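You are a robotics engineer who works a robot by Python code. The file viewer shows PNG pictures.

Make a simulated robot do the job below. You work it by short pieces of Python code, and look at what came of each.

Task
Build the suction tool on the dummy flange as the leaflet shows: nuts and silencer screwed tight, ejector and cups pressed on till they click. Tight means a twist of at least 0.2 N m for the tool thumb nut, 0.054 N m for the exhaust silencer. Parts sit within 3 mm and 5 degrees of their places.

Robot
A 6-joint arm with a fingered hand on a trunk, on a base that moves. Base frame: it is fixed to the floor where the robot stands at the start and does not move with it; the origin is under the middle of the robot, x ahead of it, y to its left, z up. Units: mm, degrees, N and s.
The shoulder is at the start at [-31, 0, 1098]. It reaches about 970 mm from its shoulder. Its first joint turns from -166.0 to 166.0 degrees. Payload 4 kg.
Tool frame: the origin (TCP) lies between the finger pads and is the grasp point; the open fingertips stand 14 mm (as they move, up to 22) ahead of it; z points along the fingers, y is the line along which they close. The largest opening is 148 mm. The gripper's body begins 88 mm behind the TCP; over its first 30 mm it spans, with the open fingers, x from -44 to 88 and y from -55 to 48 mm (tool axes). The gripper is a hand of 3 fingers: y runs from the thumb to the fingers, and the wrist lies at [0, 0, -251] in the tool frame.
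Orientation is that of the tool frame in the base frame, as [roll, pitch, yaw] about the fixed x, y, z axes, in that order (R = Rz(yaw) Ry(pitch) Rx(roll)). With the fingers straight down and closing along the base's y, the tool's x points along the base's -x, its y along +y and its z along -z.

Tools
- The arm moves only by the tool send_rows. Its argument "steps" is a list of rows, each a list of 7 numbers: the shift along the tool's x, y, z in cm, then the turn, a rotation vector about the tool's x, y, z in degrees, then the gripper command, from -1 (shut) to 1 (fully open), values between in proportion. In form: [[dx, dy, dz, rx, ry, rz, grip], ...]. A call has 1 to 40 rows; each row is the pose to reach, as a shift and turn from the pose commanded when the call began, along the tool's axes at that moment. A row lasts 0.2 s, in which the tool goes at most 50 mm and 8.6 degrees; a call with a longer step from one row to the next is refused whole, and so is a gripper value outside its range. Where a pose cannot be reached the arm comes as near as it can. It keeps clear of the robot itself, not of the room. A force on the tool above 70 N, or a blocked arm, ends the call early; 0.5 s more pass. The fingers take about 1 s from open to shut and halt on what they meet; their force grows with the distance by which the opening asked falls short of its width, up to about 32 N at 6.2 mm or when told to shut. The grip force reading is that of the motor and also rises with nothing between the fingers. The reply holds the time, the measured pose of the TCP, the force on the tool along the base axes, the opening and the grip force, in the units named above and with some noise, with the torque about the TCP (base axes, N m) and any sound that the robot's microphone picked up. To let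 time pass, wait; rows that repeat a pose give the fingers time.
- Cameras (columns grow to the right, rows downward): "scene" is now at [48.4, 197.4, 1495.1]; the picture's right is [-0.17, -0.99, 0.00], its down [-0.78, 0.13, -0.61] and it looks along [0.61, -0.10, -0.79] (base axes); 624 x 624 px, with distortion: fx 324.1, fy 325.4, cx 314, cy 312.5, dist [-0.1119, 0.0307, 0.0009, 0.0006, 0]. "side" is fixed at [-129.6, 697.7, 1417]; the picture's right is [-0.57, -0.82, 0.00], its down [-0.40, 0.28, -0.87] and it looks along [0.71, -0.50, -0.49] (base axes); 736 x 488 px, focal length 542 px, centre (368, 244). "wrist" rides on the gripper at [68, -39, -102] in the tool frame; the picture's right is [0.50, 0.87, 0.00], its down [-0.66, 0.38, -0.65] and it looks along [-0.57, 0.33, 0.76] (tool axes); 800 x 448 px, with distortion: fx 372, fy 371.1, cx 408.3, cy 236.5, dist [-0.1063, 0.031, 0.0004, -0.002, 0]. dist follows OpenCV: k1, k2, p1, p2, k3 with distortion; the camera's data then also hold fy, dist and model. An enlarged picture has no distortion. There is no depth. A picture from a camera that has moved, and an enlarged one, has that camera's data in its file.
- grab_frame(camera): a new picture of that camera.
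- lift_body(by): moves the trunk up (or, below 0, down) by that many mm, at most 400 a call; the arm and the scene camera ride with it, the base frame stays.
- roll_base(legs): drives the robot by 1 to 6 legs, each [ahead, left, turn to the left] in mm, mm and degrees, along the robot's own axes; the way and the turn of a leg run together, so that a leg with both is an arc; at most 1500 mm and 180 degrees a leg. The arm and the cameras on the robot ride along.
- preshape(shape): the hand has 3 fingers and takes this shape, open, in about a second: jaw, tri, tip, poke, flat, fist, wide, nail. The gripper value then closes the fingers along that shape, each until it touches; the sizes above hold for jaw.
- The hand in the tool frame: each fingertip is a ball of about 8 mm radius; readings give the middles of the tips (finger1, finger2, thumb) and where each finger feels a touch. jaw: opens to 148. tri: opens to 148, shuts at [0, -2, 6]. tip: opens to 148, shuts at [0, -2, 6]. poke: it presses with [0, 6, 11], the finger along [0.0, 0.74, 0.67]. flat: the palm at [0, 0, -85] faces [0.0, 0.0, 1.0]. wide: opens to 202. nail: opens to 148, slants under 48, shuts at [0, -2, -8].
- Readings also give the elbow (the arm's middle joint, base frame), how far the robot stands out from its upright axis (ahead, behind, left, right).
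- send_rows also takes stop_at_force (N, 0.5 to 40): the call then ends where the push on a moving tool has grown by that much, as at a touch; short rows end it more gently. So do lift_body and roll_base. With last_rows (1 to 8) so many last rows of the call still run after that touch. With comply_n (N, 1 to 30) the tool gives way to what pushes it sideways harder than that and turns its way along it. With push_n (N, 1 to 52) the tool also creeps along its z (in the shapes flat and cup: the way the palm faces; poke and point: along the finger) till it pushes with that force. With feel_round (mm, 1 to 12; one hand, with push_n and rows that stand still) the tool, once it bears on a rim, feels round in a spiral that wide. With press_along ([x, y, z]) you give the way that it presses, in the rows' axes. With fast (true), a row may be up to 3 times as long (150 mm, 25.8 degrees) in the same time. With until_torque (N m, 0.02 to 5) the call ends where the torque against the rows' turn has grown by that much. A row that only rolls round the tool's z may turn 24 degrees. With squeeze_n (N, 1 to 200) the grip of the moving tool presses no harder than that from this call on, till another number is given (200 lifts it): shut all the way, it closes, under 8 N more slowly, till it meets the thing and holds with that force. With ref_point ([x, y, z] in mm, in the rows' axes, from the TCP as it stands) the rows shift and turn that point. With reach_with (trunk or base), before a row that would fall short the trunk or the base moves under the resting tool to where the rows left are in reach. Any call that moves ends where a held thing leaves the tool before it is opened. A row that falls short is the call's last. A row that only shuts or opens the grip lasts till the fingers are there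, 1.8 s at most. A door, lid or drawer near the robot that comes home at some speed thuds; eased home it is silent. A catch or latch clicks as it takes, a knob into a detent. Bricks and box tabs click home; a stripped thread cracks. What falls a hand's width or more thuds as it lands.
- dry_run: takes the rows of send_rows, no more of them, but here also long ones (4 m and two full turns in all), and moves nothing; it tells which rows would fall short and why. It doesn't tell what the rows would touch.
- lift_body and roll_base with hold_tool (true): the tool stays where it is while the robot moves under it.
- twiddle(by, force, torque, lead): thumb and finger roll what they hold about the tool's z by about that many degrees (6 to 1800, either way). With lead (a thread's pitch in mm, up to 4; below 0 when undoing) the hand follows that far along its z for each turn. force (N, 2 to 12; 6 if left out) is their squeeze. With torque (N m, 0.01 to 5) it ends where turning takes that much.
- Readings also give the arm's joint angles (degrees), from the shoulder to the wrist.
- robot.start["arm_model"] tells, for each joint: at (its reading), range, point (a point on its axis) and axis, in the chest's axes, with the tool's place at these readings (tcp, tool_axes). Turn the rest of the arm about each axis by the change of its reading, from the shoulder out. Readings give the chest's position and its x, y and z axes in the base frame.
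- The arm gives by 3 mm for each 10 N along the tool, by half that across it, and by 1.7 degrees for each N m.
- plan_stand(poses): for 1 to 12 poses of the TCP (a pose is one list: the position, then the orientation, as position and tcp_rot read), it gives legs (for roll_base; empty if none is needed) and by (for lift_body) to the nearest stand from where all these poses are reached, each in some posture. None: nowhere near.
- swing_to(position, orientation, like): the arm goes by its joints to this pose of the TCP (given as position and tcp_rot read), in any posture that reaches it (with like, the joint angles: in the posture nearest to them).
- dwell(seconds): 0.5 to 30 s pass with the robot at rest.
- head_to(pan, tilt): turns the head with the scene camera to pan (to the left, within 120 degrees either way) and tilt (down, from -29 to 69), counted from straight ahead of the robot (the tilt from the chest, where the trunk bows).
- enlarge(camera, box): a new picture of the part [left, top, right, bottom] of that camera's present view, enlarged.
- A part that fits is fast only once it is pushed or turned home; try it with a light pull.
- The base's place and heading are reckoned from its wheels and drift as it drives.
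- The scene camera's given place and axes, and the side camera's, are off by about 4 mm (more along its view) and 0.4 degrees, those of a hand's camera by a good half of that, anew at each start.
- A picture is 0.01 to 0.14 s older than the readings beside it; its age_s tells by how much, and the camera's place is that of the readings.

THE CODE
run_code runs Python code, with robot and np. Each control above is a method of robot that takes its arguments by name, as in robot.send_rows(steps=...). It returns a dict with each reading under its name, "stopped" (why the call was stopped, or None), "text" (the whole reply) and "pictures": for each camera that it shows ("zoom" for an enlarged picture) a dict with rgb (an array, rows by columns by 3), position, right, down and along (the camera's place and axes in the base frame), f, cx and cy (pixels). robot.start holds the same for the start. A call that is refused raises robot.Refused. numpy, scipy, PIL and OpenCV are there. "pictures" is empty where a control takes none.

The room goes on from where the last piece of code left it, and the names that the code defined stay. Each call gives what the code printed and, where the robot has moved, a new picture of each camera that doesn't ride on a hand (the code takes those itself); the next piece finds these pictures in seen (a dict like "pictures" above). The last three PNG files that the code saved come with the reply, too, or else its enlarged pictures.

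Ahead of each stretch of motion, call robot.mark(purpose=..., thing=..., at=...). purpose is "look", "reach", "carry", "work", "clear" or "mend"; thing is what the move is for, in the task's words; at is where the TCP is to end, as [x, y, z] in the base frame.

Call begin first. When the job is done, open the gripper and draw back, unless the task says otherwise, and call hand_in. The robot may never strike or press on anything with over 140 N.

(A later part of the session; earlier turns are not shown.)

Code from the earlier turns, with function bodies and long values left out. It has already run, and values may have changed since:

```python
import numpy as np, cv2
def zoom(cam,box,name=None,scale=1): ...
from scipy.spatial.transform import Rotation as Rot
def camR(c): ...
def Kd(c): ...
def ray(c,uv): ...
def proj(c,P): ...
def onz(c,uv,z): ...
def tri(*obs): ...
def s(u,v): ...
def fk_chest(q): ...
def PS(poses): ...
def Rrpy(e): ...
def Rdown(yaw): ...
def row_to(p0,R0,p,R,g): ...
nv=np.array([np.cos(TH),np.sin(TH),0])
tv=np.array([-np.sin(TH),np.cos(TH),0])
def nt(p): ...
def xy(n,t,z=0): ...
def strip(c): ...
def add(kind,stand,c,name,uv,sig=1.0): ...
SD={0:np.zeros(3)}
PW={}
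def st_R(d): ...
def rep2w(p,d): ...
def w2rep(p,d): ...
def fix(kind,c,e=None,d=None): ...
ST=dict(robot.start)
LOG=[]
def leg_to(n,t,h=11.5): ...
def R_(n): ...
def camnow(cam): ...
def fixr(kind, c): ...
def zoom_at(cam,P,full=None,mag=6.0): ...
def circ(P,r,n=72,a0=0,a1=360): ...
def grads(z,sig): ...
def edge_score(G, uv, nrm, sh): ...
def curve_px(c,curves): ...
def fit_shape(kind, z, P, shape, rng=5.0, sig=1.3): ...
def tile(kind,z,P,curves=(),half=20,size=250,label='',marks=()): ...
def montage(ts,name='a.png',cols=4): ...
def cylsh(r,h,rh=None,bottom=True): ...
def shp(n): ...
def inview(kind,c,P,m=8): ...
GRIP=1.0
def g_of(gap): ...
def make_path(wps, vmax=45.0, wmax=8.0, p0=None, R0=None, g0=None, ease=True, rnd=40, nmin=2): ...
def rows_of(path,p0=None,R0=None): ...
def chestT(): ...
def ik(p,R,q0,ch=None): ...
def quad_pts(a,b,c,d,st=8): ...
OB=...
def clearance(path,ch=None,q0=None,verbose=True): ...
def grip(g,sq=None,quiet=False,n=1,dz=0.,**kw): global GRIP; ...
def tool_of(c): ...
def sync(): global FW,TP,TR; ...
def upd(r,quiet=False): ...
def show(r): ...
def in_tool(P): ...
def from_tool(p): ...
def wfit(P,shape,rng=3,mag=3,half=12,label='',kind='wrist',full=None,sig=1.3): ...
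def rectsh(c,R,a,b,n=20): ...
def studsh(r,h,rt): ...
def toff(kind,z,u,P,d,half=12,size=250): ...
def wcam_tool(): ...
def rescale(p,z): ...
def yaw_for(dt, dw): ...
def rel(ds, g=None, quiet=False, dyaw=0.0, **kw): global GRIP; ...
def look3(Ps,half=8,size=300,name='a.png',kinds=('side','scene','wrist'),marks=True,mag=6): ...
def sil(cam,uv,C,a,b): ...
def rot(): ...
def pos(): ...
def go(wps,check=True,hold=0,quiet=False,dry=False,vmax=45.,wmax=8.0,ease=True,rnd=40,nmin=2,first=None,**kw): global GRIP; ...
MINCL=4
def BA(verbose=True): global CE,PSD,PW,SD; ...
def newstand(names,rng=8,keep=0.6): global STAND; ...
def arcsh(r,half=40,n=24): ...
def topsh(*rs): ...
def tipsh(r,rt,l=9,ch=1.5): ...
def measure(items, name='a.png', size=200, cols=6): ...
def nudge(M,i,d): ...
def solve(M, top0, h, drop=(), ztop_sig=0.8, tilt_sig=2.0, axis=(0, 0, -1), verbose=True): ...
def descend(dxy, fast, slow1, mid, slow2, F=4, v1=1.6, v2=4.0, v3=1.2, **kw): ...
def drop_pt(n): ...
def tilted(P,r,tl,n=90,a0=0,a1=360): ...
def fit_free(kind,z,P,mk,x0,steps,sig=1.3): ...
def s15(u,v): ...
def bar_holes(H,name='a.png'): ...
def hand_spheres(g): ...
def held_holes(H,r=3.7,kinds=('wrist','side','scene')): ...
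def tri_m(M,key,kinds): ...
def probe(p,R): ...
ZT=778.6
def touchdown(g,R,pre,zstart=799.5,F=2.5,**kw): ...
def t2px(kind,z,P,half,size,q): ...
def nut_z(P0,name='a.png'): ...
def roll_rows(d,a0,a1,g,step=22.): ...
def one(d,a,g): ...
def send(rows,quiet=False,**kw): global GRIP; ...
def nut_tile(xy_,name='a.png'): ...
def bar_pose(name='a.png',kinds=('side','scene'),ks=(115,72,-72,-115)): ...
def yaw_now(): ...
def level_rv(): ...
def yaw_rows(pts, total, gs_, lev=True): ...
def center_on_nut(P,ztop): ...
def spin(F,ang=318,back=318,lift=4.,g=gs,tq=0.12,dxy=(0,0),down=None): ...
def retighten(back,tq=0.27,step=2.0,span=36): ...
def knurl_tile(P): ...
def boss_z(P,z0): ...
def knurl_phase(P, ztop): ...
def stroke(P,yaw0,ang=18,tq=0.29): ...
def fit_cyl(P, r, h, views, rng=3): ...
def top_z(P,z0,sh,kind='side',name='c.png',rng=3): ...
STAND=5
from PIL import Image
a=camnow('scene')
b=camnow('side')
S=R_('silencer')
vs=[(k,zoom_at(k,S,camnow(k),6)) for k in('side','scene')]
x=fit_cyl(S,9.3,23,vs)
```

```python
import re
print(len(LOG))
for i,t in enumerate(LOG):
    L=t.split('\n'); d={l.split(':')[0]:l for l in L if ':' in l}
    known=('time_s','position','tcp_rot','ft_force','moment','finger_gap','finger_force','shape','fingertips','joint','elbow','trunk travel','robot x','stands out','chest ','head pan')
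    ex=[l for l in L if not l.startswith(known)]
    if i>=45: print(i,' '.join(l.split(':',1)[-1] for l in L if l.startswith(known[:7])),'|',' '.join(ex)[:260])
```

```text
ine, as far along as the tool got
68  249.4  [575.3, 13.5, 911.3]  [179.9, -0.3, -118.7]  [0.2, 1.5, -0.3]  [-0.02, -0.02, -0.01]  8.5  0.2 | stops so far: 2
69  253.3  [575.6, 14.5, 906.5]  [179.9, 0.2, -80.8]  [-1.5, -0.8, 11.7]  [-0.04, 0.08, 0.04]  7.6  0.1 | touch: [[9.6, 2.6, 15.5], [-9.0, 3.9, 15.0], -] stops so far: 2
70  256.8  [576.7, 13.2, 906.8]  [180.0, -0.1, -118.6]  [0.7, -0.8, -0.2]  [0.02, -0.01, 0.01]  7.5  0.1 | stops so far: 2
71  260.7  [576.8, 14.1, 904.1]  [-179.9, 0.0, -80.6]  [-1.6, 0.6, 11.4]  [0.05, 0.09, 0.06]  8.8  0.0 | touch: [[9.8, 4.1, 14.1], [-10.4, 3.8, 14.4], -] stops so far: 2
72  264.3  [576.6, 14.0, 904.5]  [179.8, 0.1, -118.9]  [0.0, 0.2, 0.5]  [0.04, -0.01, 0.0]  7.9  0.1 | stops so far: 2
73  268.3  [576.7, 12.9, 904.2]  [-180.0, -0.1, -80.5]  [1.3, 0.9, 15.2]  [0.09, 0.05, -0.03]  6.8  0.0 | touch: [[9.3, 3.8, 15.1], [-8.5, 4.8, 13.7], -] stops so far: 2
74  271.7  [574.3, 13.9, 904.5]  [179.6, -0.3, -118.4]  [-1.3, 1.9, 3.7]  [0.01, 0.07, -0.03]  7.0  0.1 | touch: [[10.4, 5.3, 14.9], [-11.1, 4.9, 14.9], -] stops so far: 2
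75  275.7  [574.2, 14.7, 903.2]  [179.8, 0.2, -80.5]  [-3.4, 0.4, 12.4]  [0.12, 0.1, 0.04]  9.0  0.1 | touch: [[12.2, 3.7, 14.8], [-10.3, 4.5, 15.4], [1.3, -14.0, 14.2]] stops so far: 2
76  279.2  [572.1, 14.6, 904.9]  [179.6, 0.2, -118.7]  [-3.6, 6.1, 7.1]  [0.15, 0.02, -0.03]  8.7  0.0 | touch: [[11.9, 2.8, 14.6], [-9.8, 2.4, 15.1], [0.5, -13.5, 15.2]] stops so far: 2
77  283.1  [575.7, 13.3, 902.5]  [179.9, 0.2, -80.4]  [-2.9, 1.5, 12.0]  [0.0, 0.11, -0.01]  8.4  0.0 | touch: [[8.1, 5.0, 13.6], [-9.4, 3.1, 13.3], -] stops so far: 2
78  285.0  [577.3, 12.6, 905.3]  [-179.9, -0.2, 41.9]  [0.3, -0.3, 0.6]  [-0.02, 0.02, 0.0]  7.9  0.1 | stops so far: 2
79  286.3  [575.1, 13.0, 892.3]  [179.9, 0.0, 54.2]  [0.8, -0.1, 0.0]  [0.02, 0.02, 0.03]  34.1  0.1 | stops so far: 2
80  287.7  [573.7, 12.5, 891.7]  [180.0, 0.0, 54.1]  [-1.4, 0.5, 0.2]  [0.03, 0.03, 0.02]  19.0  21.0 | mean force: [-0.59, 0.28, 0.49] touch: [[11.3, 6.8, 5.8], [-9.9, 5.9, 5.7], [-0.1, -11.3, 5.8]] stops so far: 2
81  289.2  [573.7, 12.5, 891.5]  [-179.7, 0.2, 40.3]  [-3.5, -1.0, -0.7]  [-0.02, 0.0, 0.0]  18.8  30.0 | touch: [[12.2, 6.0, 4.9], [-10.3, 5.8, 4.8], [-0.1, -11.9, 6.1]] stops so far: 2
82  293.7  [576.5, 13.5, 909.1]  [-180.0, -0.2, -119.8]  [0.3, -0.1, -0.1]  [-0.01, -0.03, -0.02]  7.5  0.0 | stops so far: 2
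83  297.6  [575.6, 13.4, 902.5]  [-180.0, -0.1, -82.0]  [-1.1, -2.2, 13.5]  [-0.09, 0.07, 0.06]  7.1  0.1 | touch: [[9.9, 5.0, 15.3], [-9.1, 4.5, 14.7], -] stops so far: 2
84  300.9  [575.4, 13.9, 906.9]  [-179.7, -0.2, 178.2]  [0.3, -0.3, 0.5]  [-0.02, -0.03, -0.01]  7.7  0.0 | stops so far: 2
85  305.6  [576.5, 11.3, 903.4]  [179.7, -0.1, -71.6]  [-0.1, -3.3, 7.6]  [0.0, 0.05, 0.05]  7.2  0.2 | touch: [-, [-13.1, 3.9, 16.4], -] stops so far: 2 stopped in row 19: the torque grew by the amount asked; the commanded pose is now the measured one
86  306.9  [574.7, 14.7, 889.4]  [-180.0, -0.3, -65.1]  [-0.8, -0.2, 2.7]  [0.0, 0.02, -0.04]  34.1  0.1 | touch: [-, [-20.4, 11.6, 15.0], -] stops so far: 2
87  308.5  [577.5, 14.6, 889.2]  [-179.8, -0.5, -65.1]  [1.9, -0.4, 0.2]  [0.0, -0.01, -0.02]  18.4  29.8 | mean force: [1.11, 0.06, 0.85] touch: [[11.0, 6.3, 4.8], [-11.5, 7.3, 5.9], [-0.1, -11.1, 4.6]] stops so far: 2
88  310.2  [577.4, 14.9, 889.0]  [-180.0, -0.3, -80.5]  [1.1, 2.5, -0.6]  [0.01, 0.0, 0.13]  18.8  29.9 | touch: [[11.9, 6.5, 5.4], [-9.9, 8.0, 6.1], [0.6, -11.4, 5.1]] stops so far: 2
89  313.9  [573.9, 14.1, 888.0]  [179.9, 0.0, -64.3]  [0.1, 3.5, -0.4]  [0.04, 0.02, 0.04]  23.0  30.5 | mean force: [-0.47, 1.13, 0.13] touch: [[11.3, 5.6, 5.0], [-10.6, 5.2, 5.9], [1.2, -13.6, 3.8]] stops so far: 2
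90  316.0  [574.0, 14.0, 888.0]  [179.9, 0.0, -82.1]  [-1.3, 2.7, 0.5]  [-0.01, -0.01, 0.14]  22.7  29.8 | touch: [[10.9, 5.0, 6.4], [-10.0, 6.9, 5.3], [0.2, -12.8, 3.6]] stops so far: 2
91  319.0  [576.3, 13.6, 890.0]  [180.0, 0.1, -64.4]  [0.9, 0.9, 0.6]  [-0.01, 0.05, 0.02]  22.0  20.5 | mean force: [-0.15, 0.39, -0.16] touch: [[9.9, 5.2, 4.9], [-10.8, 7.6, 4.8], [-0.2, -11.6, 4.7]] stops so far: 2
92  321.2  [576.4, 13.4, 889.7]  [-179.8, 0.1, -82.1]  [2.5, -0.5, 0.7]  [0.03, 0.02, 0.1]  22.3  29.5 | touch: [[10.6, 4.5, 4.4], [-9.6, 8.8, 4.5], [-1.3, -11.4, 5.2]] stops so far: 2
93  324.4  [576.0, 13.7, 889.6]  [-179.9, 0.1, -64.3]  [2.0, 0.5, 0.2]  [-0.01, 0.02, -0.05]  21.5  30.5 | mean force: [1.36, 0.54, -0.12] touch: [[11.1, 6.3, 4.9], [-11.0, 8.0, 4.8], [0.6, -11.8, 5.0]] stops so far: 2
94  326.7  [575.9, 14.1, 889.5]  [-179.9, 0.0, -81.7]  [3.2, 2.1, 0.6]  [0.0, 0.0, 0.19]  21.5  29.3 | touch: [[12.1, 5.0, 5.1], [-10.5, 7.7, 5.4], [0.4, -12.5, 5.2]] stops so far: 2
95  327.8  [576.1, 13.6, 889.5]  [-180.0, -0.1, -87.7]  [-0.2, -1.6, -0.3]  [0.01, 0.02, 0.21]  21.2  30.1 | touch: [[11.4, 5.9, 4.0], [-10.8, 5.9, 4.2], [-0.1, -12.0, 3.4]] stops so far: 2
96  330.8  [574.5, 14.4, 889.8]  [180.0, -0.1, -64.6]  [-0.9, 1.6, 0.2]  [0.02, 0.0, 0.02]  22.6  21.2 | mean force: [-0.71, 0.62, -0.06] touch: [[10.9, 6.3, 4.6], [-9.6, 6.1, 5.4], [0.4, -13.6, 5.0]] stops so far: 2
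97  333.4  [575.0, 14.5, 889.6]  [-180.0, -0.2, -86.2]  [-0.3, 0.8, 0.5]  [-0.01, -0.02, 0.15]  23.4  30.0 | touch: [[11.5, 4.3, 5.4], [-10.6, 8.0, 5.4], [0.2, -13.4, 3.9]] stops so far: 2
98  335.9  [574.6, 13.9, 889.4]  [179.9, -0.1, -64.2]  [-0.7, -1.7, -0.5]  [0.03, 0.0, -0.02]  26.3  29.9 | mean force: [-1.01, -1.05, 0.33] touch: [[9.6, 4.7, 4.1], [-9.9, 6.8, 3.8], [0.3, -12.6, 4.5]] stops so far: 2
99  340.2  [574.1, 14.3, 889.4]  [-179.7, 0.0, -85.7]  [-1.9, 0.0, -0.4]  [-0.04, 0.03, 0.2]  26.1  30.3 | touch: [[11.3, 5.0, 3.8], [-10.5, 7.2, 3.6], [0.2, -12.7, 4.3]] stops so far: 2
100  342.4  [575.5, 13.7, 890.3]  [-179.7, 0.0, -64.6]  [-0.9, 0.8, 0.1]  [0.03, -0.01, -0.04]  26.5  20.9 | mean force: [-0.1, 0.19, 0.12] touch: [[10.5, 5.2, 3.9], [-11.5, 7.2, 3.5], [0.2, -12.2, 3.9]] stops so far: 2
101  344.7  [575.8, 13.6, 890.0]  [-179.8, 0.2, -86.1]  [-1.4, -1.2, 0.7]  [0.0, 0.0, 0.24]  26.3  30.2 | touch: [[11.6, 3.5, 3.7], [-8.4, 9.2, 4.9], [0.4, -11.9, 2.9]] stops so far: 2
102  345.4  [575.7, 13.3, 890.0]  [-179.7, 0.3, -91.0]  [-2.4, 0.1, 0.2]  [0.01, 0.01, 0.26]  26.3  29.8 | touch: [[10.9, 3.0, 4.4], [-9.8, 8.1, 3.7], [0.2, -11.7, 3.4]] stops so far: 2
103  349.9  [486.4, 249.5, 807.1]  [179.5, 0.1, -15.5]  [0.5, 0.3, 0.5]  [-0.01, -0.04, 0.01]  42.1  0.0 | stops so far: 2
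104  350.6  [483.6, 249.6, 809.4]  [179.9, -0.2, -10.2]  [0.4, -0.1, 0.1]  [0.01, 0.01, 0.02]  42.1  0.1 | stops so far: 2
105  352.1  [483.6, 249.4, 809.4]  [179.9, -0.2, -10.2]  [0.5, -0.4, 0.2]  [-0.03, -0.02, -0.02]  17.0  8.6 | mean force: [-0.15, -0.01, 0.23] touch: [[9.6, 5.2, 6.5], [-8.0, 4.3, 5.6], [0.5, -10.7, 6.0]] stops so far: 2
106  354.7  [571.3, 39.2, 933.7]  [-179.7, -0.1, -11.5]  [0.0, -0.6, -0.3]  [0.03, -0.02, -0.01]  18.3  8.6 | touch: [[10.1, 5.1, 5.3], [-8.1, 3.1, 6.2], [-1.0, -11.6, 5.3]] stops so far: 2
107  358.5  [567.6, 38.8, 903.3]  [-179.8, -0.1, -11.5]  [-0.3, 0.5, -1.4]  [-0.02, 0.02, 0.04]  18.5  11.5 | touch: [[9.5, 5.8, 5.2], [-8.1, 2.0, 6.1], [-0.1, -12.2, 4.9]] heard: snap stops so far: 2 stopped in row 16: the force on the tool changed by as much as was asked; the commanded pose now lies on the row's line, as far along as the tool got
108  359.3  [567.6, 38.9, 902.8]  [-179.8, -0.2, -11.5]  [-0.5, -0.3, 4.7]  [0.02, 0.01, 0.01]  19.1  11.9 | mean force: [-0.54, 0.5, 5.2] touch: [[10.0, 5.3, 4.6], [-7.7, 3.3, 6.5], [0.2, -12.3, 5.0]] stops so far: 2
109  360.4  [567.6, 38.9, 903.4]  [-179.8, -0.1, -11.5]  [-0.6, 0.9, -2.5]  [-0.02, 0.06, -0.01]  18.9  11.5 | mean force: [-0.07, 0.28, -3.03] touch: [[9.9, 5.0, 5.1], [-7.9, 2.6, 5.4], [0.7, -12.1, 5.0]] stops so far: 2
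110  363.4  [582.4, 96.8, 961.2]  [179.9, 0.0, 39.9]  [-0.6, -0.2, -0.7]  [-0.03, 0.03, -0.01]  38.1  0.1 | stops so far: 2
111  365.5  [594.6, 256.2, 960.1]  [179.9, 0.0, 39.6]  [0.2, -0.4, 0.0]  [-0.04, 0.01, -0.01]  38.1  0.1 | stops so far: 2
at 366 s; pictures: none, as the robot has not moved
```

```python
for i,t in enumerate(LOG):
    L=t.split('\n')
    ex=[l for l in L if not l.startswith(known) and not l.startswith('stops so')]
    if 38<=i<68: print(i,' '.join(l.split(':',1)[-1] for l in L if l.startswith(known[:7])),'|',' '.join(ex)[:330])
```

```text
38  130.9  [563.0, 63.6, 895.6]  [-179.8, -0.1, 113.6]  [0.1, -0.2, -0.9]  [-0.03, 0.01, -0.01]  21.3  9.3 | touch: [[12.2, 7.5, 4.7], [-10.7, 5.6, 5.1], [0.8, -10.8, 4.9]]
39  132.3  [564.3, 64.1, 892.8]  [-179.9, -0.1, 113.6]  [0.0, -0.4, 0.3]  [-0.01, 0.01, 0.01]  21.6  8.6 | touch: [[12.1, 6.7, 4.7], [-10.9, 6.0, 5.1], [1.5, -10.2, 5.3]] stopped in row 5: the force on the tool changed by as much as was asked; the commanded pose now lies on the row's line, as far along as the tool got
40  162.0  [565.2, 65.5, 898.7]  [-179.6, 0.0, 113.2]  [-0.5, 0.1, -0.2]  [0.0, 0.01, -0.04]  32.0  0.1 | mean force: [0.09, -0.16, 0.04] fingers rolled: 360.0 strokes: 4
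41  165.7  [564.0, 65.5, 909.3]  [179.5, -0.2, -111.7]  [0.1, -0.1, -0.7]  [0.0, -0.02, -0.02]  5.7  8.9 | 
42  169.9  [562.9, 63.9, 904.5]  [179.4, 0.1, -66.9]  [-1.2, 0.5, 3.6]  [0.03, -0.06, -0.02]  6.1  9.2 | 
43  173.4  [562.7, 63.8, 906.3]  [179.5, -0.3, -111.4]  [0.3, 0.2, -0.3]  [0.01, 0.01, 0.0]  8.2  0.1 | 
44  177.3  [563.1, 64.1, 904.5]  [179.5, 0.3, -66.6]  [-1.0, -2.7, 11.9]  [0.08, 0.11, 0.03]  9.3  0.0 | touch: [[9.4, 3.0, 13.9], [-9.1, 5.2, 14.2], [-1.2, -14.4, 14.1]]
45  180.2  [562.5, 63.7, 908.7]  [-179.9, -0.4, -164.4]  [0.0, -0.3, 0.6]  [0.02, -0.03, -0.02]  9.4  0.1 | 
46  182.7  [541.5, 153.4, 904.7]  [179.7, -0.2, -108.3]  [0.0, -0.1, -0.4]  [0.01, -0.02, 0.0]  20.5  0.0 | 
47  184.3  [545.4, 153.3, 905.0]  [179.8, -0.1, -108.3]  [-0.1, -0.3, 0.0]  [0.0, 0.0, -0.01]  0.0  4.8 | touch: [[4.3, 3.4, 5.4], [-1.9, 2.9, 6.5], [0.7, -0.6, 5.7]]
48  185.7  [546.9, 154.2, 905.5]  [179.8, -0.1, -108.3]  [0.7, 0.0, 0.3]  [0.01, 0.0, 0.03]  17.3  0.0 | mean force: [-0.14, -0.12, -0.07]
49  187.6  [565.2, 63.7, 908.0]  [-179.8, -0.1, -110.1]  [0.2, -0.4, 0.1]  [-0.01, -0.02, -0.03]  8.5  0.0 | 
50  191.5  [564.9, 65.3, 903.2]  [180.0, -0.2, -68.1]  [-0.1, 0.6, 10.4]  [0.04, 0.04, 0.0]  8.7  0.0 | touch: [[10.0, 4.6, 15.1], [-9.6, 4.1, 14.5], -]
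51  194.9  [563.5, 65.0, 903.5]  [179.9, -0.1, -109.8]  [-0.7, -0.9, 0.0]  [-0.03, -0.01, 0.01]  9.2  0.0 | 
52  198.8  [564.5, 64.8, 902.1]  [179.8, -0.1, -67.9]  [-1.9, 0.8, 11.2]  [-0.02, 0.07, 0.01]  9.2  0.0 | touch: [[9.1, 3.9, 15.3], [-10.7, 4.1, 14.8], -]
53  202.3  [565.0, 65.0, 902.3]  [-180.0, -0.2, -109.8]  [-0.6, 0.0, 0.0]  [-0.02, 0.01, 0.02]  9.5  0.0 | touch: [[9.2, 5.2, 15.0], [-9.6, 6.5, 14.9], -]
54  206.7  [564.6, 65.3, 901.3]  [-180.0, -0.6, -67.6]  [0.3, -0.1, -0.2]  [0.02, 0.02, 0.01]  7.4  0.1 | stopped in row 17: the torque grew by the amount asked; the commanded pose is now the measured one
55  209.5  [565.6, 65.5, 892.4]  [-180.0, -0.2, -5.6]  [0.4, 0.7, 0.0]  [-0.02, 0.01, -0.01]  35.7  0.0 | 
56  210.8  [564.3, 63.4, 890.1]  [-180.0, -0.2, -5.6]  [-0.1, 0.1, 1.0]  [-0.03, 0.03, 0.0]  20.2  20.6 | touch: [[10.1, 5.3, 5.2], [-10.6, 6.9, 5.9], [0.0, -13.0, 4.5]]
57  214.7  [564.8, 62.6, 889.7]  [180.0, -0.2, -34.0]  [1.6, -0.9, -0.5]  [-0.06, 0.01, 0.27]  20.8  29.8 | touch: [[11.9, 6.8, 4.8], [-10.4, 7.3, 6.6], [-1.1, -13.1, 4.7]] stopped in row 11: the torque grew by the amount asked; the commanded pose is now the measured one
58  217.9  [564.3, 64.7, 888.7]  [180.0, 0.0, -5.3]  [-2.6, 3.0, -3.5]  [0.0, -0.03, 0.01]  21.9  30.2 | mean force: [-0.56, 0.79, 0.13] touch: [[11.3, 6.1, 5.2], [-10.1, 5.7, 5.3], [-0.3, -11.6, 3.8]]
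59  222.4  [565.2, 63.6, 889.2]  [-179.9, 0.0, -30.3]  [0.8, -2.1, -0.1]  [-0.03, 0.07, -0.02]  21.0  30.2 | touch: [[9.4, 5.1, 4.6], [-11.4, 6.9, 5.2], [-0.4, -12.6, 3.0]] stopped in row 14: the torque grew by the amount asked; the commanded pose is now the measured one
60  225.3  [563.5, 65.1, 890.2]  [-179.9, 0.1, -5.0]  [-0.6, 0.0, -0.1]  [0.05, 0.02, 0.05]  22.2  29.9 | mean force: [-0.46, -0.14, 0.64] touch: [[12.3, 6.9, 5.4], [-10.0, 5.9, 5.6], [1.2, -11.9, 5.1]]
61  227.1  [563.7, 66.1, 891.1]  [-180.0, 0.2, -16.6]  [-3.7, 1.4, 0.8]  [-0.05, 0.01, 0.16]  22.1  29.8 | touch: [[12.9, 6.4, 4.8], [-8.2, 7.7, 5.4], [-0.8, -11.3, 4.5]]
62  228.6  [563.7, 66.3, 891.1]  [-179.8, -0.1, -23.3]  [-1.4, 3.6, -0.7]  [-0.03, -0.01, 0.28]  22.5  30.0 | touch: [[12.7, 5.4, 4.8], [-7.7, 8.6, 4.8], [0.7, -11.0, 4.0]]
63  234.9  [588.0, -310.0, 799.3]  [-179.9, -0.1, 99.5]  [0.6, -0.4, -0.1]  [0.0, 0.02, -0.01]  44.2  0.1 | 
64  236.7  [590.3, -309.2, 793.4]  [180.0, -0.1, 99.5]  [0.5, 0.7, 1.0]  [0.03, -0.02, -0.03]  44.5  0.1 | touch: [[24.2, 15.9, 15.2], -, -] stopped in row 6: the force on the tool changed by as much as was asked; the commanded pose now lies on the row's line, as far along as the tool got
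65  238.2  [590.3, -309.3, 793.1]  [-179.9, -0.1, 99.5]  [0.0, -0.3, 0.3]  [0.0, 0.01, -0.01]  22.8  8.9 | mean force: [-0.03, -0.05, 1.04] touch: [[11.2, 6.9, 4.8], [-10.0, 6.5, 6.5], [0.1, -13.3, 4.9]]
66  242.1  [575.1, 14.2, 922.5]  [179.9, -0.2, -148.2]  [0.0, -0.2, -0.2]  [0.0, -0.02, -0.03]  22.4  9.0 | touch: [[11.4, 6.5, 4.8], [-9.7, 6.9, 4.8], [-0.1, -12.0, 4.6]]
67  245.6  [575.6, 14.2, 892.8]  [179.9, -0.2, -148.2]  [0.2, -0.2, -2.5]  [-0.03, -0.04, 0.0]  22.4  9.3 | touch: [[11.0, 5.5, 5.3], [-9.5, 6.4, 4.6], [0.3, -11.6, 4.7]] stopped in row 15: the force on the tool changed by as much as was asked; the commanded pose now lies on the row's line, as far along as the tool got
at 366 s; pictures: none, as the robot has not moved
```

```python
S=R_('silencer'); S=(S+np.r_[x[:3]])/2; S[2]=802.0; SIL=S.copy()
# leaflet with its measured left edge
pts=[]
for u in np.linspace(0,1,101):
    n_=810+151*u; z_=783+259.5*u; tl=430.6+3*u+1
    for t_ in np.r_[tl,np.arange(tl-4,8,-8),8]: pts+= [xy(n_,t_,z_),xy(n_+3,t_,z_-2)]
from scipy.spatial import cKDTree
OB['capleaf']=cKDTree(rep2w(np.array(pts),SD[STAND]-SD[1])); CL=np.array(pts)
def lean(yaw,deg,dn,dt):
    d=dn*np.r_[nv[:2],0]+dt*np.r_[tv[:2],0]; d/=np.linalg.norm(d)
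    return Rot.from_rotvec(np.cross([0,0,1],d)*np.radians(deg)).as_matrix()@Rdown(yaw)
PZ=np.array([-300,-290,-215,-214,-185,-184,-150,-135,-118,-88,-55,-25,0,16]); PR=np.array([30,52,52,42,42,32,32,42,49,50,56,48,42,38.])
def prof_clear(p,R,X):
    L=(X-p)@R; m=(L[:,2]>PZ[0])&(L[:,2]<PZ[-1])
    if not m.any(): return 999,0
    d=np.hypot(L[m,0],L[m,1])-np.interp(L[m,2],PZ,PR); return round(d.min(),1),round(L[m][d.argmin(),2])
for deg in(3,4,5,6):
  for dn,dt in((-.8,.6),(-.6,.8),(-.4,.9)):
    R=lean(130,deg,dn,dt); q,e,_=ik(np.r_[S[:2],800],R,[38,50,0,40,0,80,0])
    print(deg,dn,dt,[prof_clear(np.r_[S[:2],z],R,CL) for z in(800,810,822)],round(e,1),q.round(0))
z=zoom_at('side',from_tool([0,0,-130]),camnow('side'),2.5)
cs=[np.array([from_tool([r*np.cos(a),r*np.sin(a),zz]) for a in np.linspace(0,2*np.pi,80)]) for zz,r in zip(PZ,PR)]
Image.fromarray(tile('side',z,from_tool([0,0,-140]),cs,half=170,size=900)).save('a.png')
```

```text
3 -0.8 0.6 [(np.float64(-3.1), -217), (np.float64(-0.2), -217), (np.float64(-0.8), -120)] 0.0 [-28.  70.   0.  33.  -7.  68.   2.]
3 -0.6 0.8 [(np.float64(-2.0), -217), (np.float64(0.6), -217), (np.float64(0.6), -119)] 0.0 [-28.  72.   0.  30.  -8.  70.   2.]
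3 -0.4 0.9 [(np.float64(-1.6), -217), (np.float64(0.7), -217), (np.float64(1.6), -119)] 0.0 [-28.  73.   0.  26.  -8.  73.   1.]
4 -0.8 0.6 [(np.float64(0.3), -216), (np.float64(3.2), -119), (np.float64(-0.5), -120)] 0.0 [-28.  70.   0.  35.  -9.  67.   3.]
4 -0.6 0.8 [(np.float64(1.7), -216), (np.float64(4.3), -216), (np.float64(1.3), -119)] 0.0 [-28.  72.   0.  30.  -9.  70.   2.]
4 -0.4 0.9 [(np.float64(2.2), -216), (np.float64(4.5), -216), (np.float64(2.6), -118)] 0.0 [-28.  74.   0.  26.  -9.  73.   2.]
5 -0.8 0.6 [(np.float64(3.7), -215), (np.float64(3.3), -119), (np.float64(-0.2), -119)] 0.0 [-29.  69.   0.  36. -10.  65.   3.]
5 -0.6 0.8 [(np.float64(5.3), -215), (np.float64(5.7), -118), (np.float64(2.1), -118)] 0.0 [-29.  71.   0.  31. -10.  69.   3.]
5 -0.4 0.9 [(np.float64(6.7), -217), (np.float64(7.6), -119), (np.float64(3.9), -117)] 0.0 [-29.  74.   0.  25. -10.  73.   3.]
6 -0.8 0.6 [(np.float64(6.9), -119), (np.float64(3.5), -119), (np.float64(0.2), -119)] 0.0 [-29.  68.   0.  37. -11.  64.   4.]
6 -0.6 0.8 [(np.float64(9.8), -120), (np.float64(6.5), -117), (np.float64(3.0), -118)] 0.0 [-29.  71.   0.  32. -11.  69.   4.]
6 -0.4 0.9 [(np.float64(10.4), -216), (np.float64(8.6), -119), (np.float64(5.2), -117)] 0.0 [-29.  74.   0.  25. -11.  74.   3.]
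at 366 s; pictures: a.png
```

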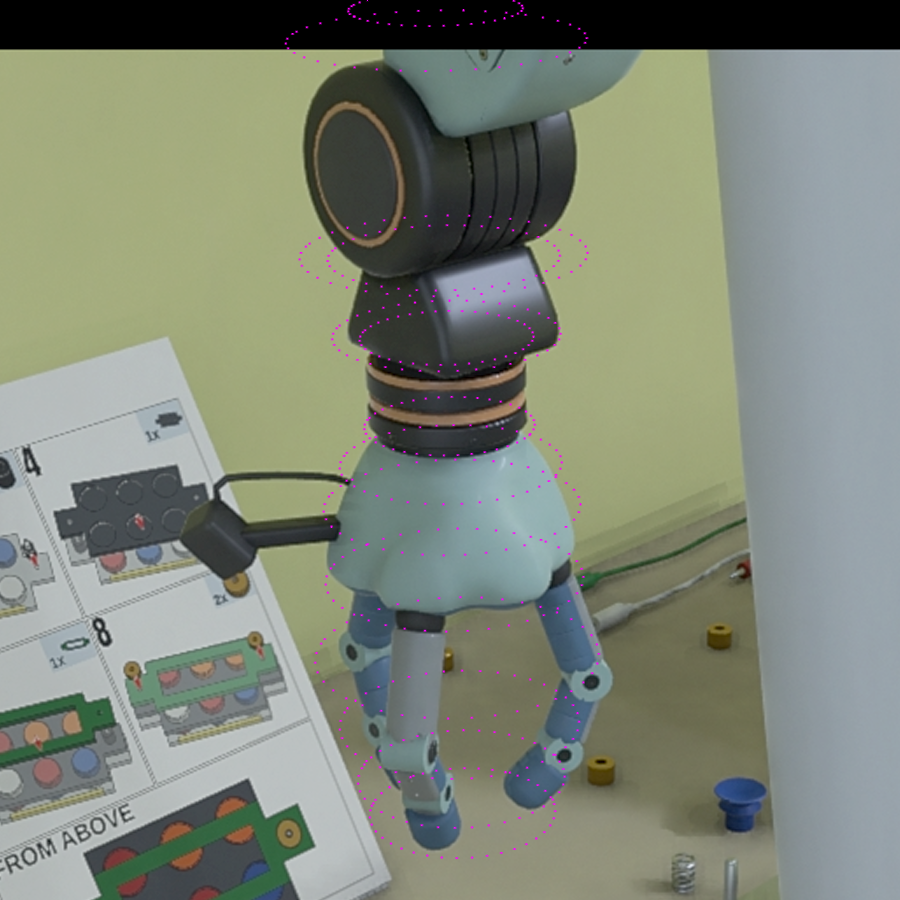

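```python
PR=np.array([30,46,42,38,40,31,31,38,45,48,54,46,42,38.])
def _hs(g):
    r=8+74*(g+1)/2; S=[]
    for a in(30,150,270):
        e=np.array([np.cos(np.radians(a)),np.sin(np.radians(a)),0])
        S+= [(e*r+[0,0,8],10),(e*max(r*.9,r*.55+22)+[0,0,-25],13),(e*(r*.45+32)+[0,0,-55],14),(e*38+[0,0,-88],14)]
    S+=[(np.array([0,0,z]),q) for z,q in((-105,47),(-130,40),(-160,33),(-188,40),(-215,40),(-251,50))]
    S+=[(np.array([68,-39,-108.]),22),(np.array([45,-26,-130.]),18)]
    return S
RG=lean(131,6,-.5,.87); PG=np.r_[SIL[:2],795.0]-RG@[0,0,6]
wps=[(xy(740,400,935),lean(95,3,-.5,.87),g_of(44)),(xy(868,515,870),RG),(PG+xy(-14,14,28)-xy(0,0,0),RG),(PG+xy(-1.5,2.5,17)-xy(0,0,0),RG),(PG,RG)]
print(MINCL); go(wps,dry=True,rnd=60)
path=make_path(wps,rnd=60)
for p,R,g in path: print(nt(p).round(0),prof_clear(p,R,CL), round(min(np.linalg.norm((p+R@c-SIL)[:2])-9.4-9 if (p+R@c)[2]-9<803 else 99 for c,r in _hs(g)[0:12:4]),1))
```

```text
4
rows 16 ik err 0.0 q end [-29.  73.   0.  28. -11.  72.   3.] {'capleaf': (11.4, 'hand12', 14), 'pallet': (28.8, 'hand8', 9), 'wall': (44.9, 'hand6', 15)}
every row is in reach
[640. 151. 959.] (np.float64(224.9), 15) 99
[655. 188. 955.] (np.float64(208.5), 14) 99
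[670. 225. 952.] (np.float64(192.0), 16) 99
[685. 262. 948.] (np.float64(174.9), 16) 99
[700. 299. 945.] (np.float64(158.4), 16) 99
[714. 336. 941.] (np.float64(142.0), 16) 99
[730. 371. 937.] (np.float64(124.2), 14) 99
[750. 403. 929.] (np.float64(99.6), 14) 99
[774. 431. 917.] (np.float64(68.1), 16) 99
[802. 455. 904.] (np.float64(36.5), 16) 99
[829. 480. 890.] (np.float64(20.7), 16) 99
[861. 501. 872.] (np.float64(26.5), -8) 99
[888. 503. 854.] (np.float64(21.5), -54) 99
[920. 485. 829.] (np.float64(15.4), -93) 99
[933. 474. 813.] (np.float64(12.0), -118) 9.4
[934. 472. 801.] (np.float64(14.8), -118) 11.3
at 366 s; pictures: scene, side
```

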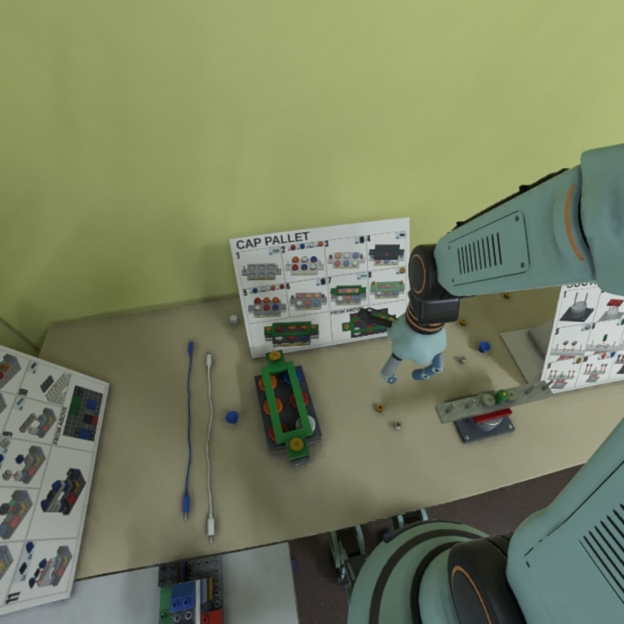

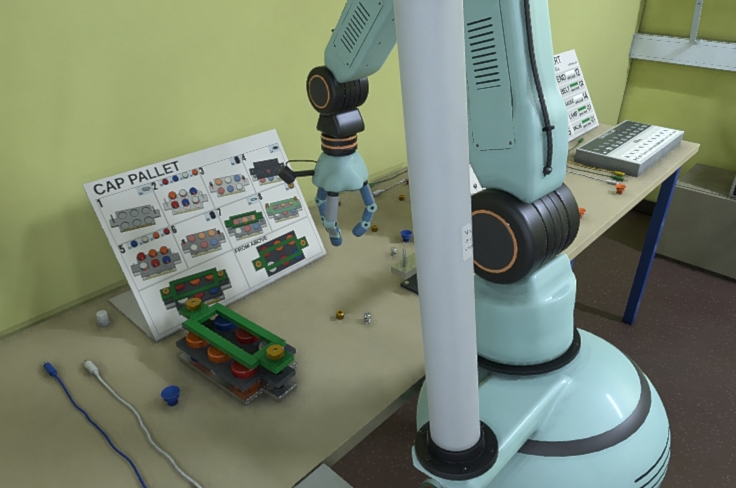

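```python
robot.mark(purpose='reach',thing='exhaust silencer',at=[float(v) for v in PG])
wps=[(xy(735,405,935),lean(95,3,-.5,.87),g_of(44)),(xy(860,520,875),RG),(PG+xy(-14,14,28)-xy(0,0,0),RG)]
go(wps,rnd=60,vmax=42)
print(nt(TP),ST['joint angles'],prof_clear(TP,TR,CL))
f=wfit(SIL,cylsh(9.4,23.4),rng=4,mag=2.2,half=25); print(f['P']-SIL,f['sc'])
Image.fromarray(FW['rgb']).save('a.png'); Image.fromarray(f['tile']).save('b.png')
```

```text
rows 16 ik err 0.0 q end [-31.  67.   0.  35. -11.  71.   5.] {'capleaf': (15.9, 'hand12', 15), 'pallet': (32.0, 'hand4', 9), 'wall': (58.9, 'hand6', 15)}
t 369.3 TCP [805.64 661.9  831.05] rot [179.85   6.14 131.2 ] F [0.6, -0.3, -0.3] M [-0.01, 0.05, 0.01] gap 43.3 gF 0.1
   | stops so far: 2
[921.43 487.99 831.05] [-30.8, 67.5, 0.0, 34.0, -11.2, 71.2, 4.3] (np.float64(18.1), -79)
[ 1.22 -0.56  0.  ] 0.7710724247698633
at 369 s; pictures: scene, side, a.png, b.png
```

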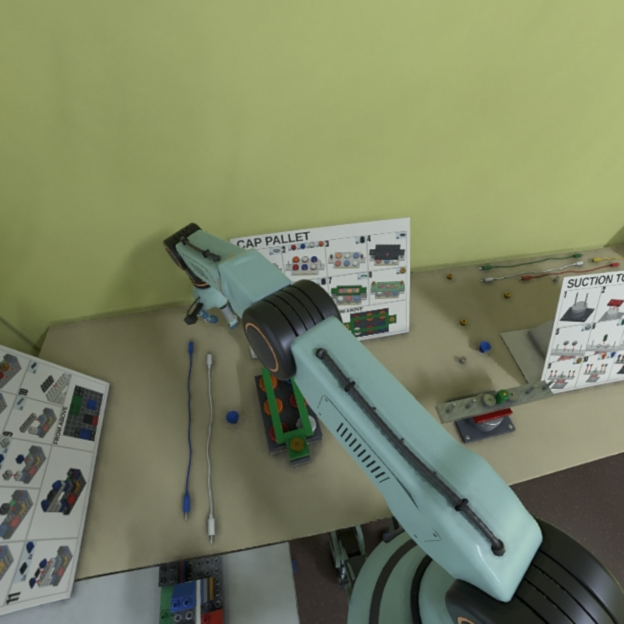

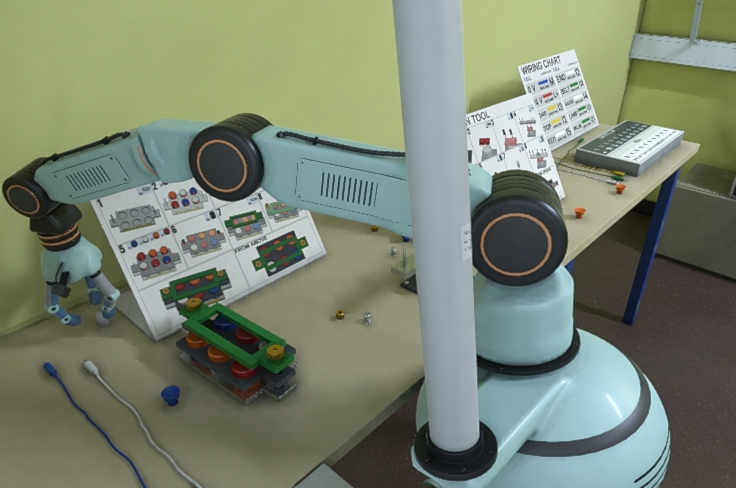

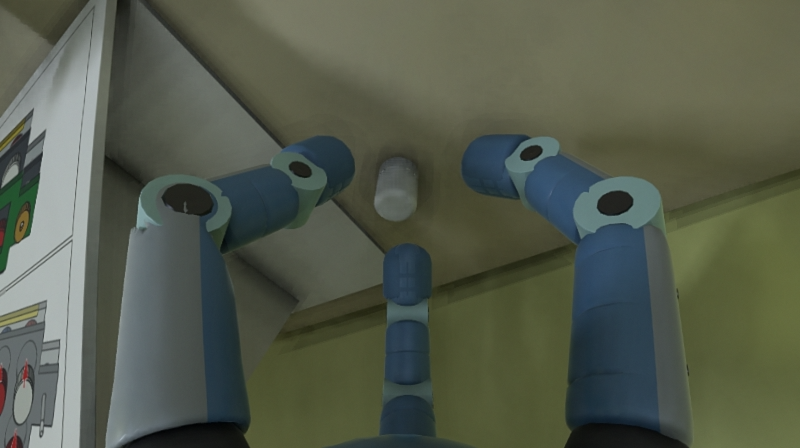

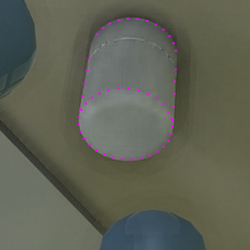

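```python
S2=SIL+np.array([.6,-.3,0]); PG=np.r_[S2[:2],795.0]-RG@[0,0,6]
go([(PG+xy(-2,3,14)-xy(0,0,0),RG),(PG,RG)],vmax=10,rnd=10,hold=1)
f=wfit(SIL,cylsh(9.4,23.4),rng=4,mag=2.2,half=25); print(f['P']-SIL,f['sc'],'in tool',in_tool(np.r_[f['P'][:2],795]),'pos',in_tool(np.r_[SIL[:2],795]),TR.T@(np.r_[SIL[:2],795]-pos()))
print(ST['fingertips'],prof_clear(TP,TR,CL))
look3([SIL-[0,0,8]],half=45,size=400,kinds=('side','wrist'),marks=False,mag=5)
Image.fromarray(f['tile']).save('b.png')
```

```text
rows 7 ik err 0.0 q end [-29.  72.   0.  29. -11.  71.   3.] {'capleaf': (11.9, 'hand12', 2), 'wall': (44.3, 'hand6', 5)}
t 371.0 TCP [824.01 647.66 799.1 ] rot [179.76   6.13 130.95] F [-0.4, -0.5, 0.1] M [0.02, -0.02, 0.02] gap 43.3 gF 0.0
   | stops so far: 2
[ 2.33 -0.7   0.  ] 0.8788426905069422 in tool [0.03 0.06 4.12] pos [ 2.08 -1.24  3.9 ] [ 1.35 -0.42  4.08]
[[26.3, 15.1, 5.9], [-25.6, 14.7, 5.2], [-0.3, -30.1, 5.5]] (np.float64(14.1), -187)
at 371 s; pictures: scene, side, a.png, b.png
```

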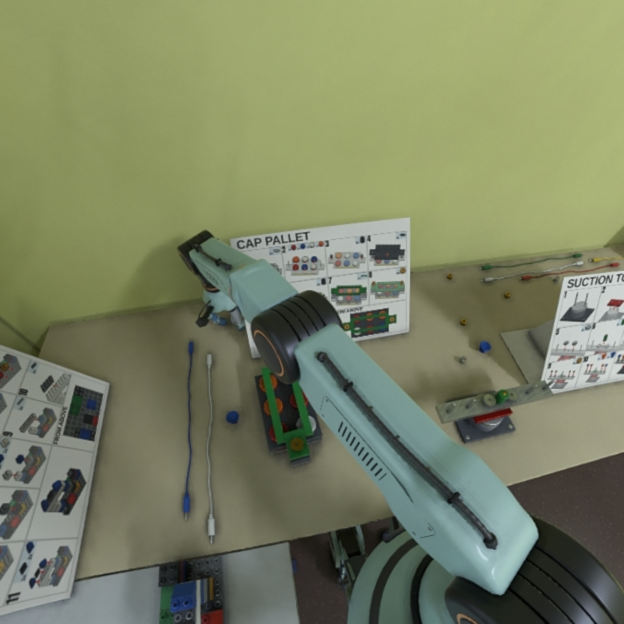

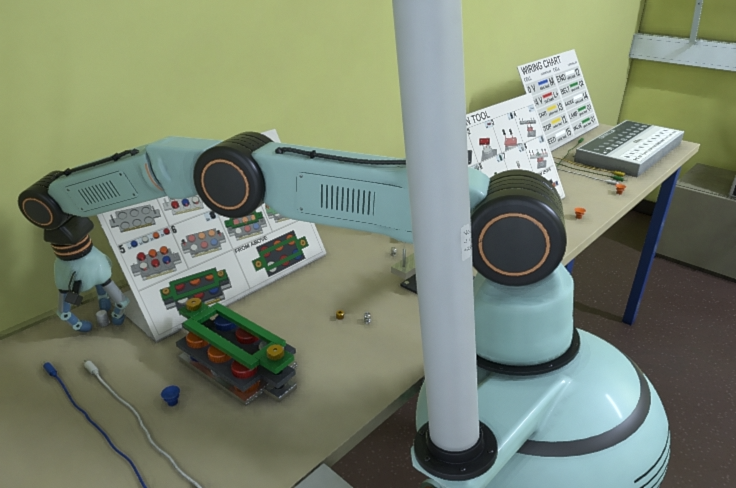

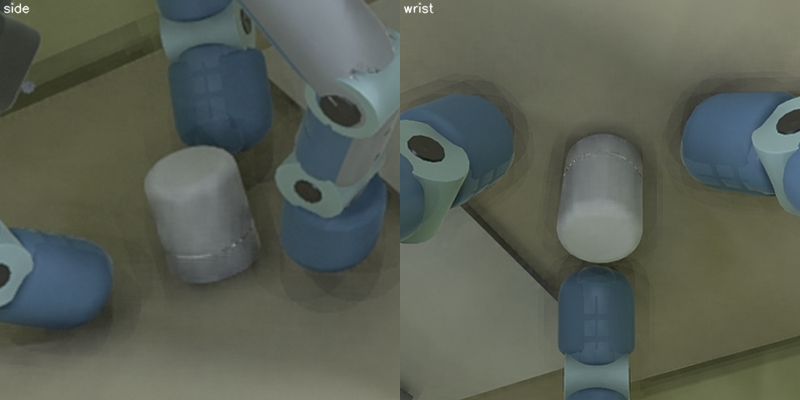

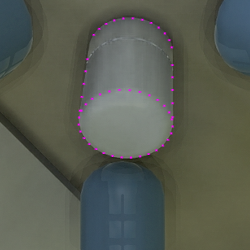

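```python
d=RG@np.array([0.6,-0.2,0]); d[2]=0.5
rel([d,d],g=[GRIP,-1],squeeze_n=9)
print(ST['fingertips'])
look3([SIL-[0,0,8]],half=30,size=400,kinds=('side','wrist'),marks=False,mag=6)
def silsh(P,c): return cylsh(9.4,23.4)(P,c)
f=wfit(SIL,silsh,rng=4,mag=2.2,half=25); print(f['P']-SIL,f['sc'],in_tool(f['P']))
f2=wfit(SIL,silsh,rng=4,mag=6,half=25,kind='side',full=camnow('side')); print(f2['P']-SIL,f2['sc'])
montage([f['tile'],f2['tile']],'b.png',cols=2)
```

```text
t 372.6 TCP [821.47 647.93 801.38] rot [179.7    6.16 131.04] F [-0.2, -0.7, -0.5] M [-0.01, -0.01, 0.01] gap 17.6 gF 8.8
   | touch: [[8.6, 4.7, 6.6], [-7.2, 5.5, 4.8], [0.4, -10.0, 4.7]]
   | stops so far: 2
[[13.7, 6.5, 4.9], [-11.5, 7.3, 5.1], [0.1, -15.0, 4.1]]
[ 2.13 -2.17  0.  ] 0.6601434045495745 [-3.3   0.7  -0.26]
[ 0.7  -0.04  0.  ] 0.6663628529097883
at 373 s; pictures: scene, side, a.png, b.png
```

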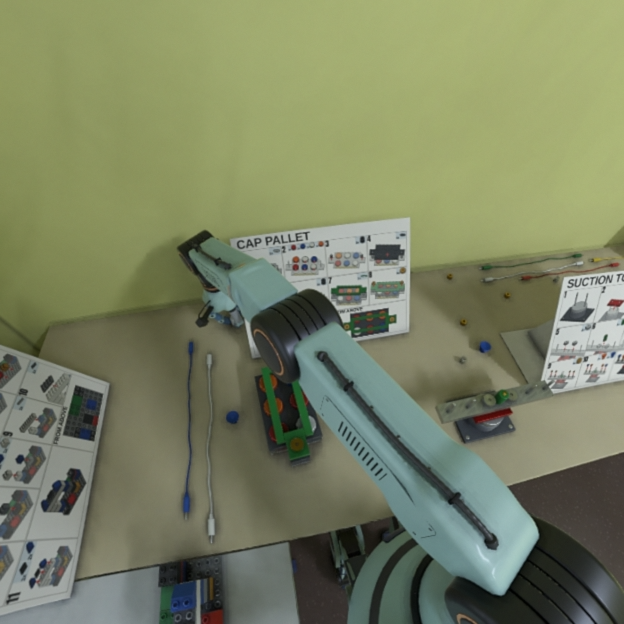

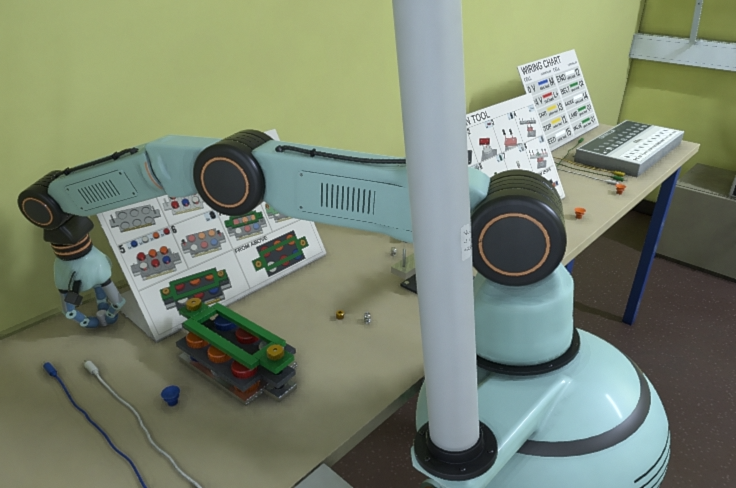

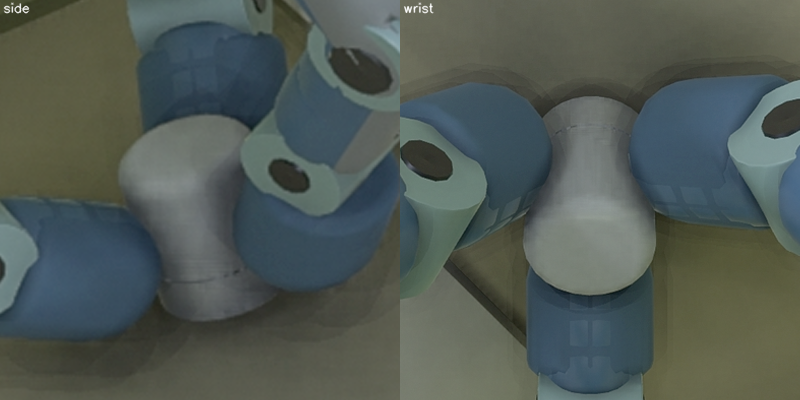

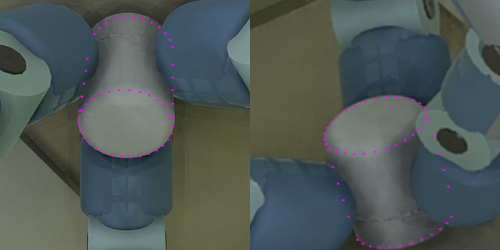

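```python
Rz=lambda a:Rot.from_euler('z',a,degrees=True).as_matrix()
E=R_('ejtip'); RH=Rz(89)@RG; PH=np.r_[E[:2],946.5]-RH@[0.5,0,6]
print(PH)
robot.mark(purpose='carry',thing='exhaust silencer',at=[float(v) for v in PH-[0,0,25]])
EXTRA=[(np.array([0,0,12.]),13)]; GMIN=g_of(18)
p0=pos(); D=lambda n,t,z: xy(n,t,z)-xy(0,0,0)
wps=[(p0+D(-3,4,10),RG),(p0+D(-18,18,30),RG),(xy(850,520,890),RG),(xy(730,400,955),Rz(20)@RG),(xy(590,40,975),Rz(78)@RG),(PH,RH)]
go(wps,rnd=70,dry=True)
path=make_path(wps,rnd=70)
print([prof_clear(p,R,CL)[0] for p,R,g in path])
```

```text
[569.23  39.74 952.52]
rows 20 ik err 17.3 q end [  43.    4.    0.  132.   15.   36. -172.] {'capleaf': (13.0, 'hand12', 0), 'pallet': (43.8, 'hand20', 5), 'wall': (57.9, 'hand6', 0)}
would fall short: row 19, 20 (row 19: joint 6 at its end (1 is at the shoulder); short by 11.0 mm and 1.0 degrees; another posture of the arm reaches the last pose; with reach_with the robot looks for a place from which the rows are in reach)
[np.float64(14.0), np.float64(15.2), np.float64(32.6), np.float64(35.7), np.float64(48.0), np.float64(76.4), np.float64(112.3), np.float64(143.1), np.float64(167.8), np.float64(187.1), np.float64(206.3), np.float64(225.5), np.float64(244.6), np.float64(262.5), np.float64(281.7), np.float64(296.8), np.float64(307.1), np.float64(314.4), np.float64(323.5), np.float64(327.5)]
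at 373 s; pictures: scene, side
```

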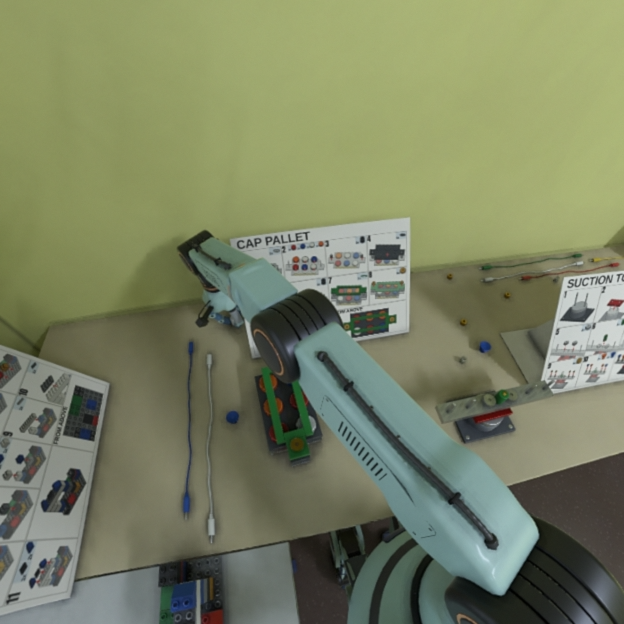

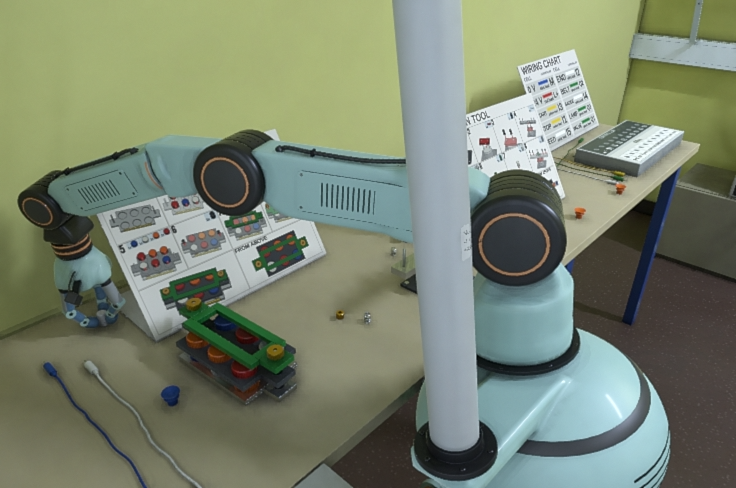

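```python
RH=Rz(73)@RG; PH=np.r_[E[:2],946.5]-RH@[0.5,0,6]
wps=[(p0+D(-3,4,10),RG),(p0+D(-18,18,30),RG),(xy(850,520,890),RG),(xy(730,400,955),Rz(18)@RG),(xy(590,30,972),Rz(64)@RG),(PH,RH)]
go(wps,rnd=70,vmax=42)
print(ST['joint angles'],ST['fingertips'])
Image.fromarray(FW['rgb']).save('b.png')
look3([E+[0,0,18]],half=40,size=450,kinds=('scene','wrist'),marks=False)
```

```text
rows 22 ik err 0.0 q end [  45.    4.    0.  134.   20.   34. -164.] {'capleaf': (12.6, 'hand12', 0), 'pallet': (44.5, 'hand20', 5), 'wall': (56.6, 'hand6', 0)}
t 377.6 TCP [566.82  40.83 950.84] rot [ 179.94    5.89 -156.21] F [0.1, 0.3, -0.6] M [0.02, -0.01, 0.02] gap 16.9 gF 9.4
   | touch: [[8.9, 4.4, 6.3], [-6.6, 5.5, 4.3], [0.8, -7.8, 5.4]]
   | stops so far: 2
[45.3, 3.5, 0.0, 134.4, 20.1, 34.3, -163.7] [[13.7, 6.5, 4.9], [-11.5, 7.3, 5.1], [0.1, -15.0, 4.1]]
at 378 s; pictures: scene, side, b.png, a.png
```

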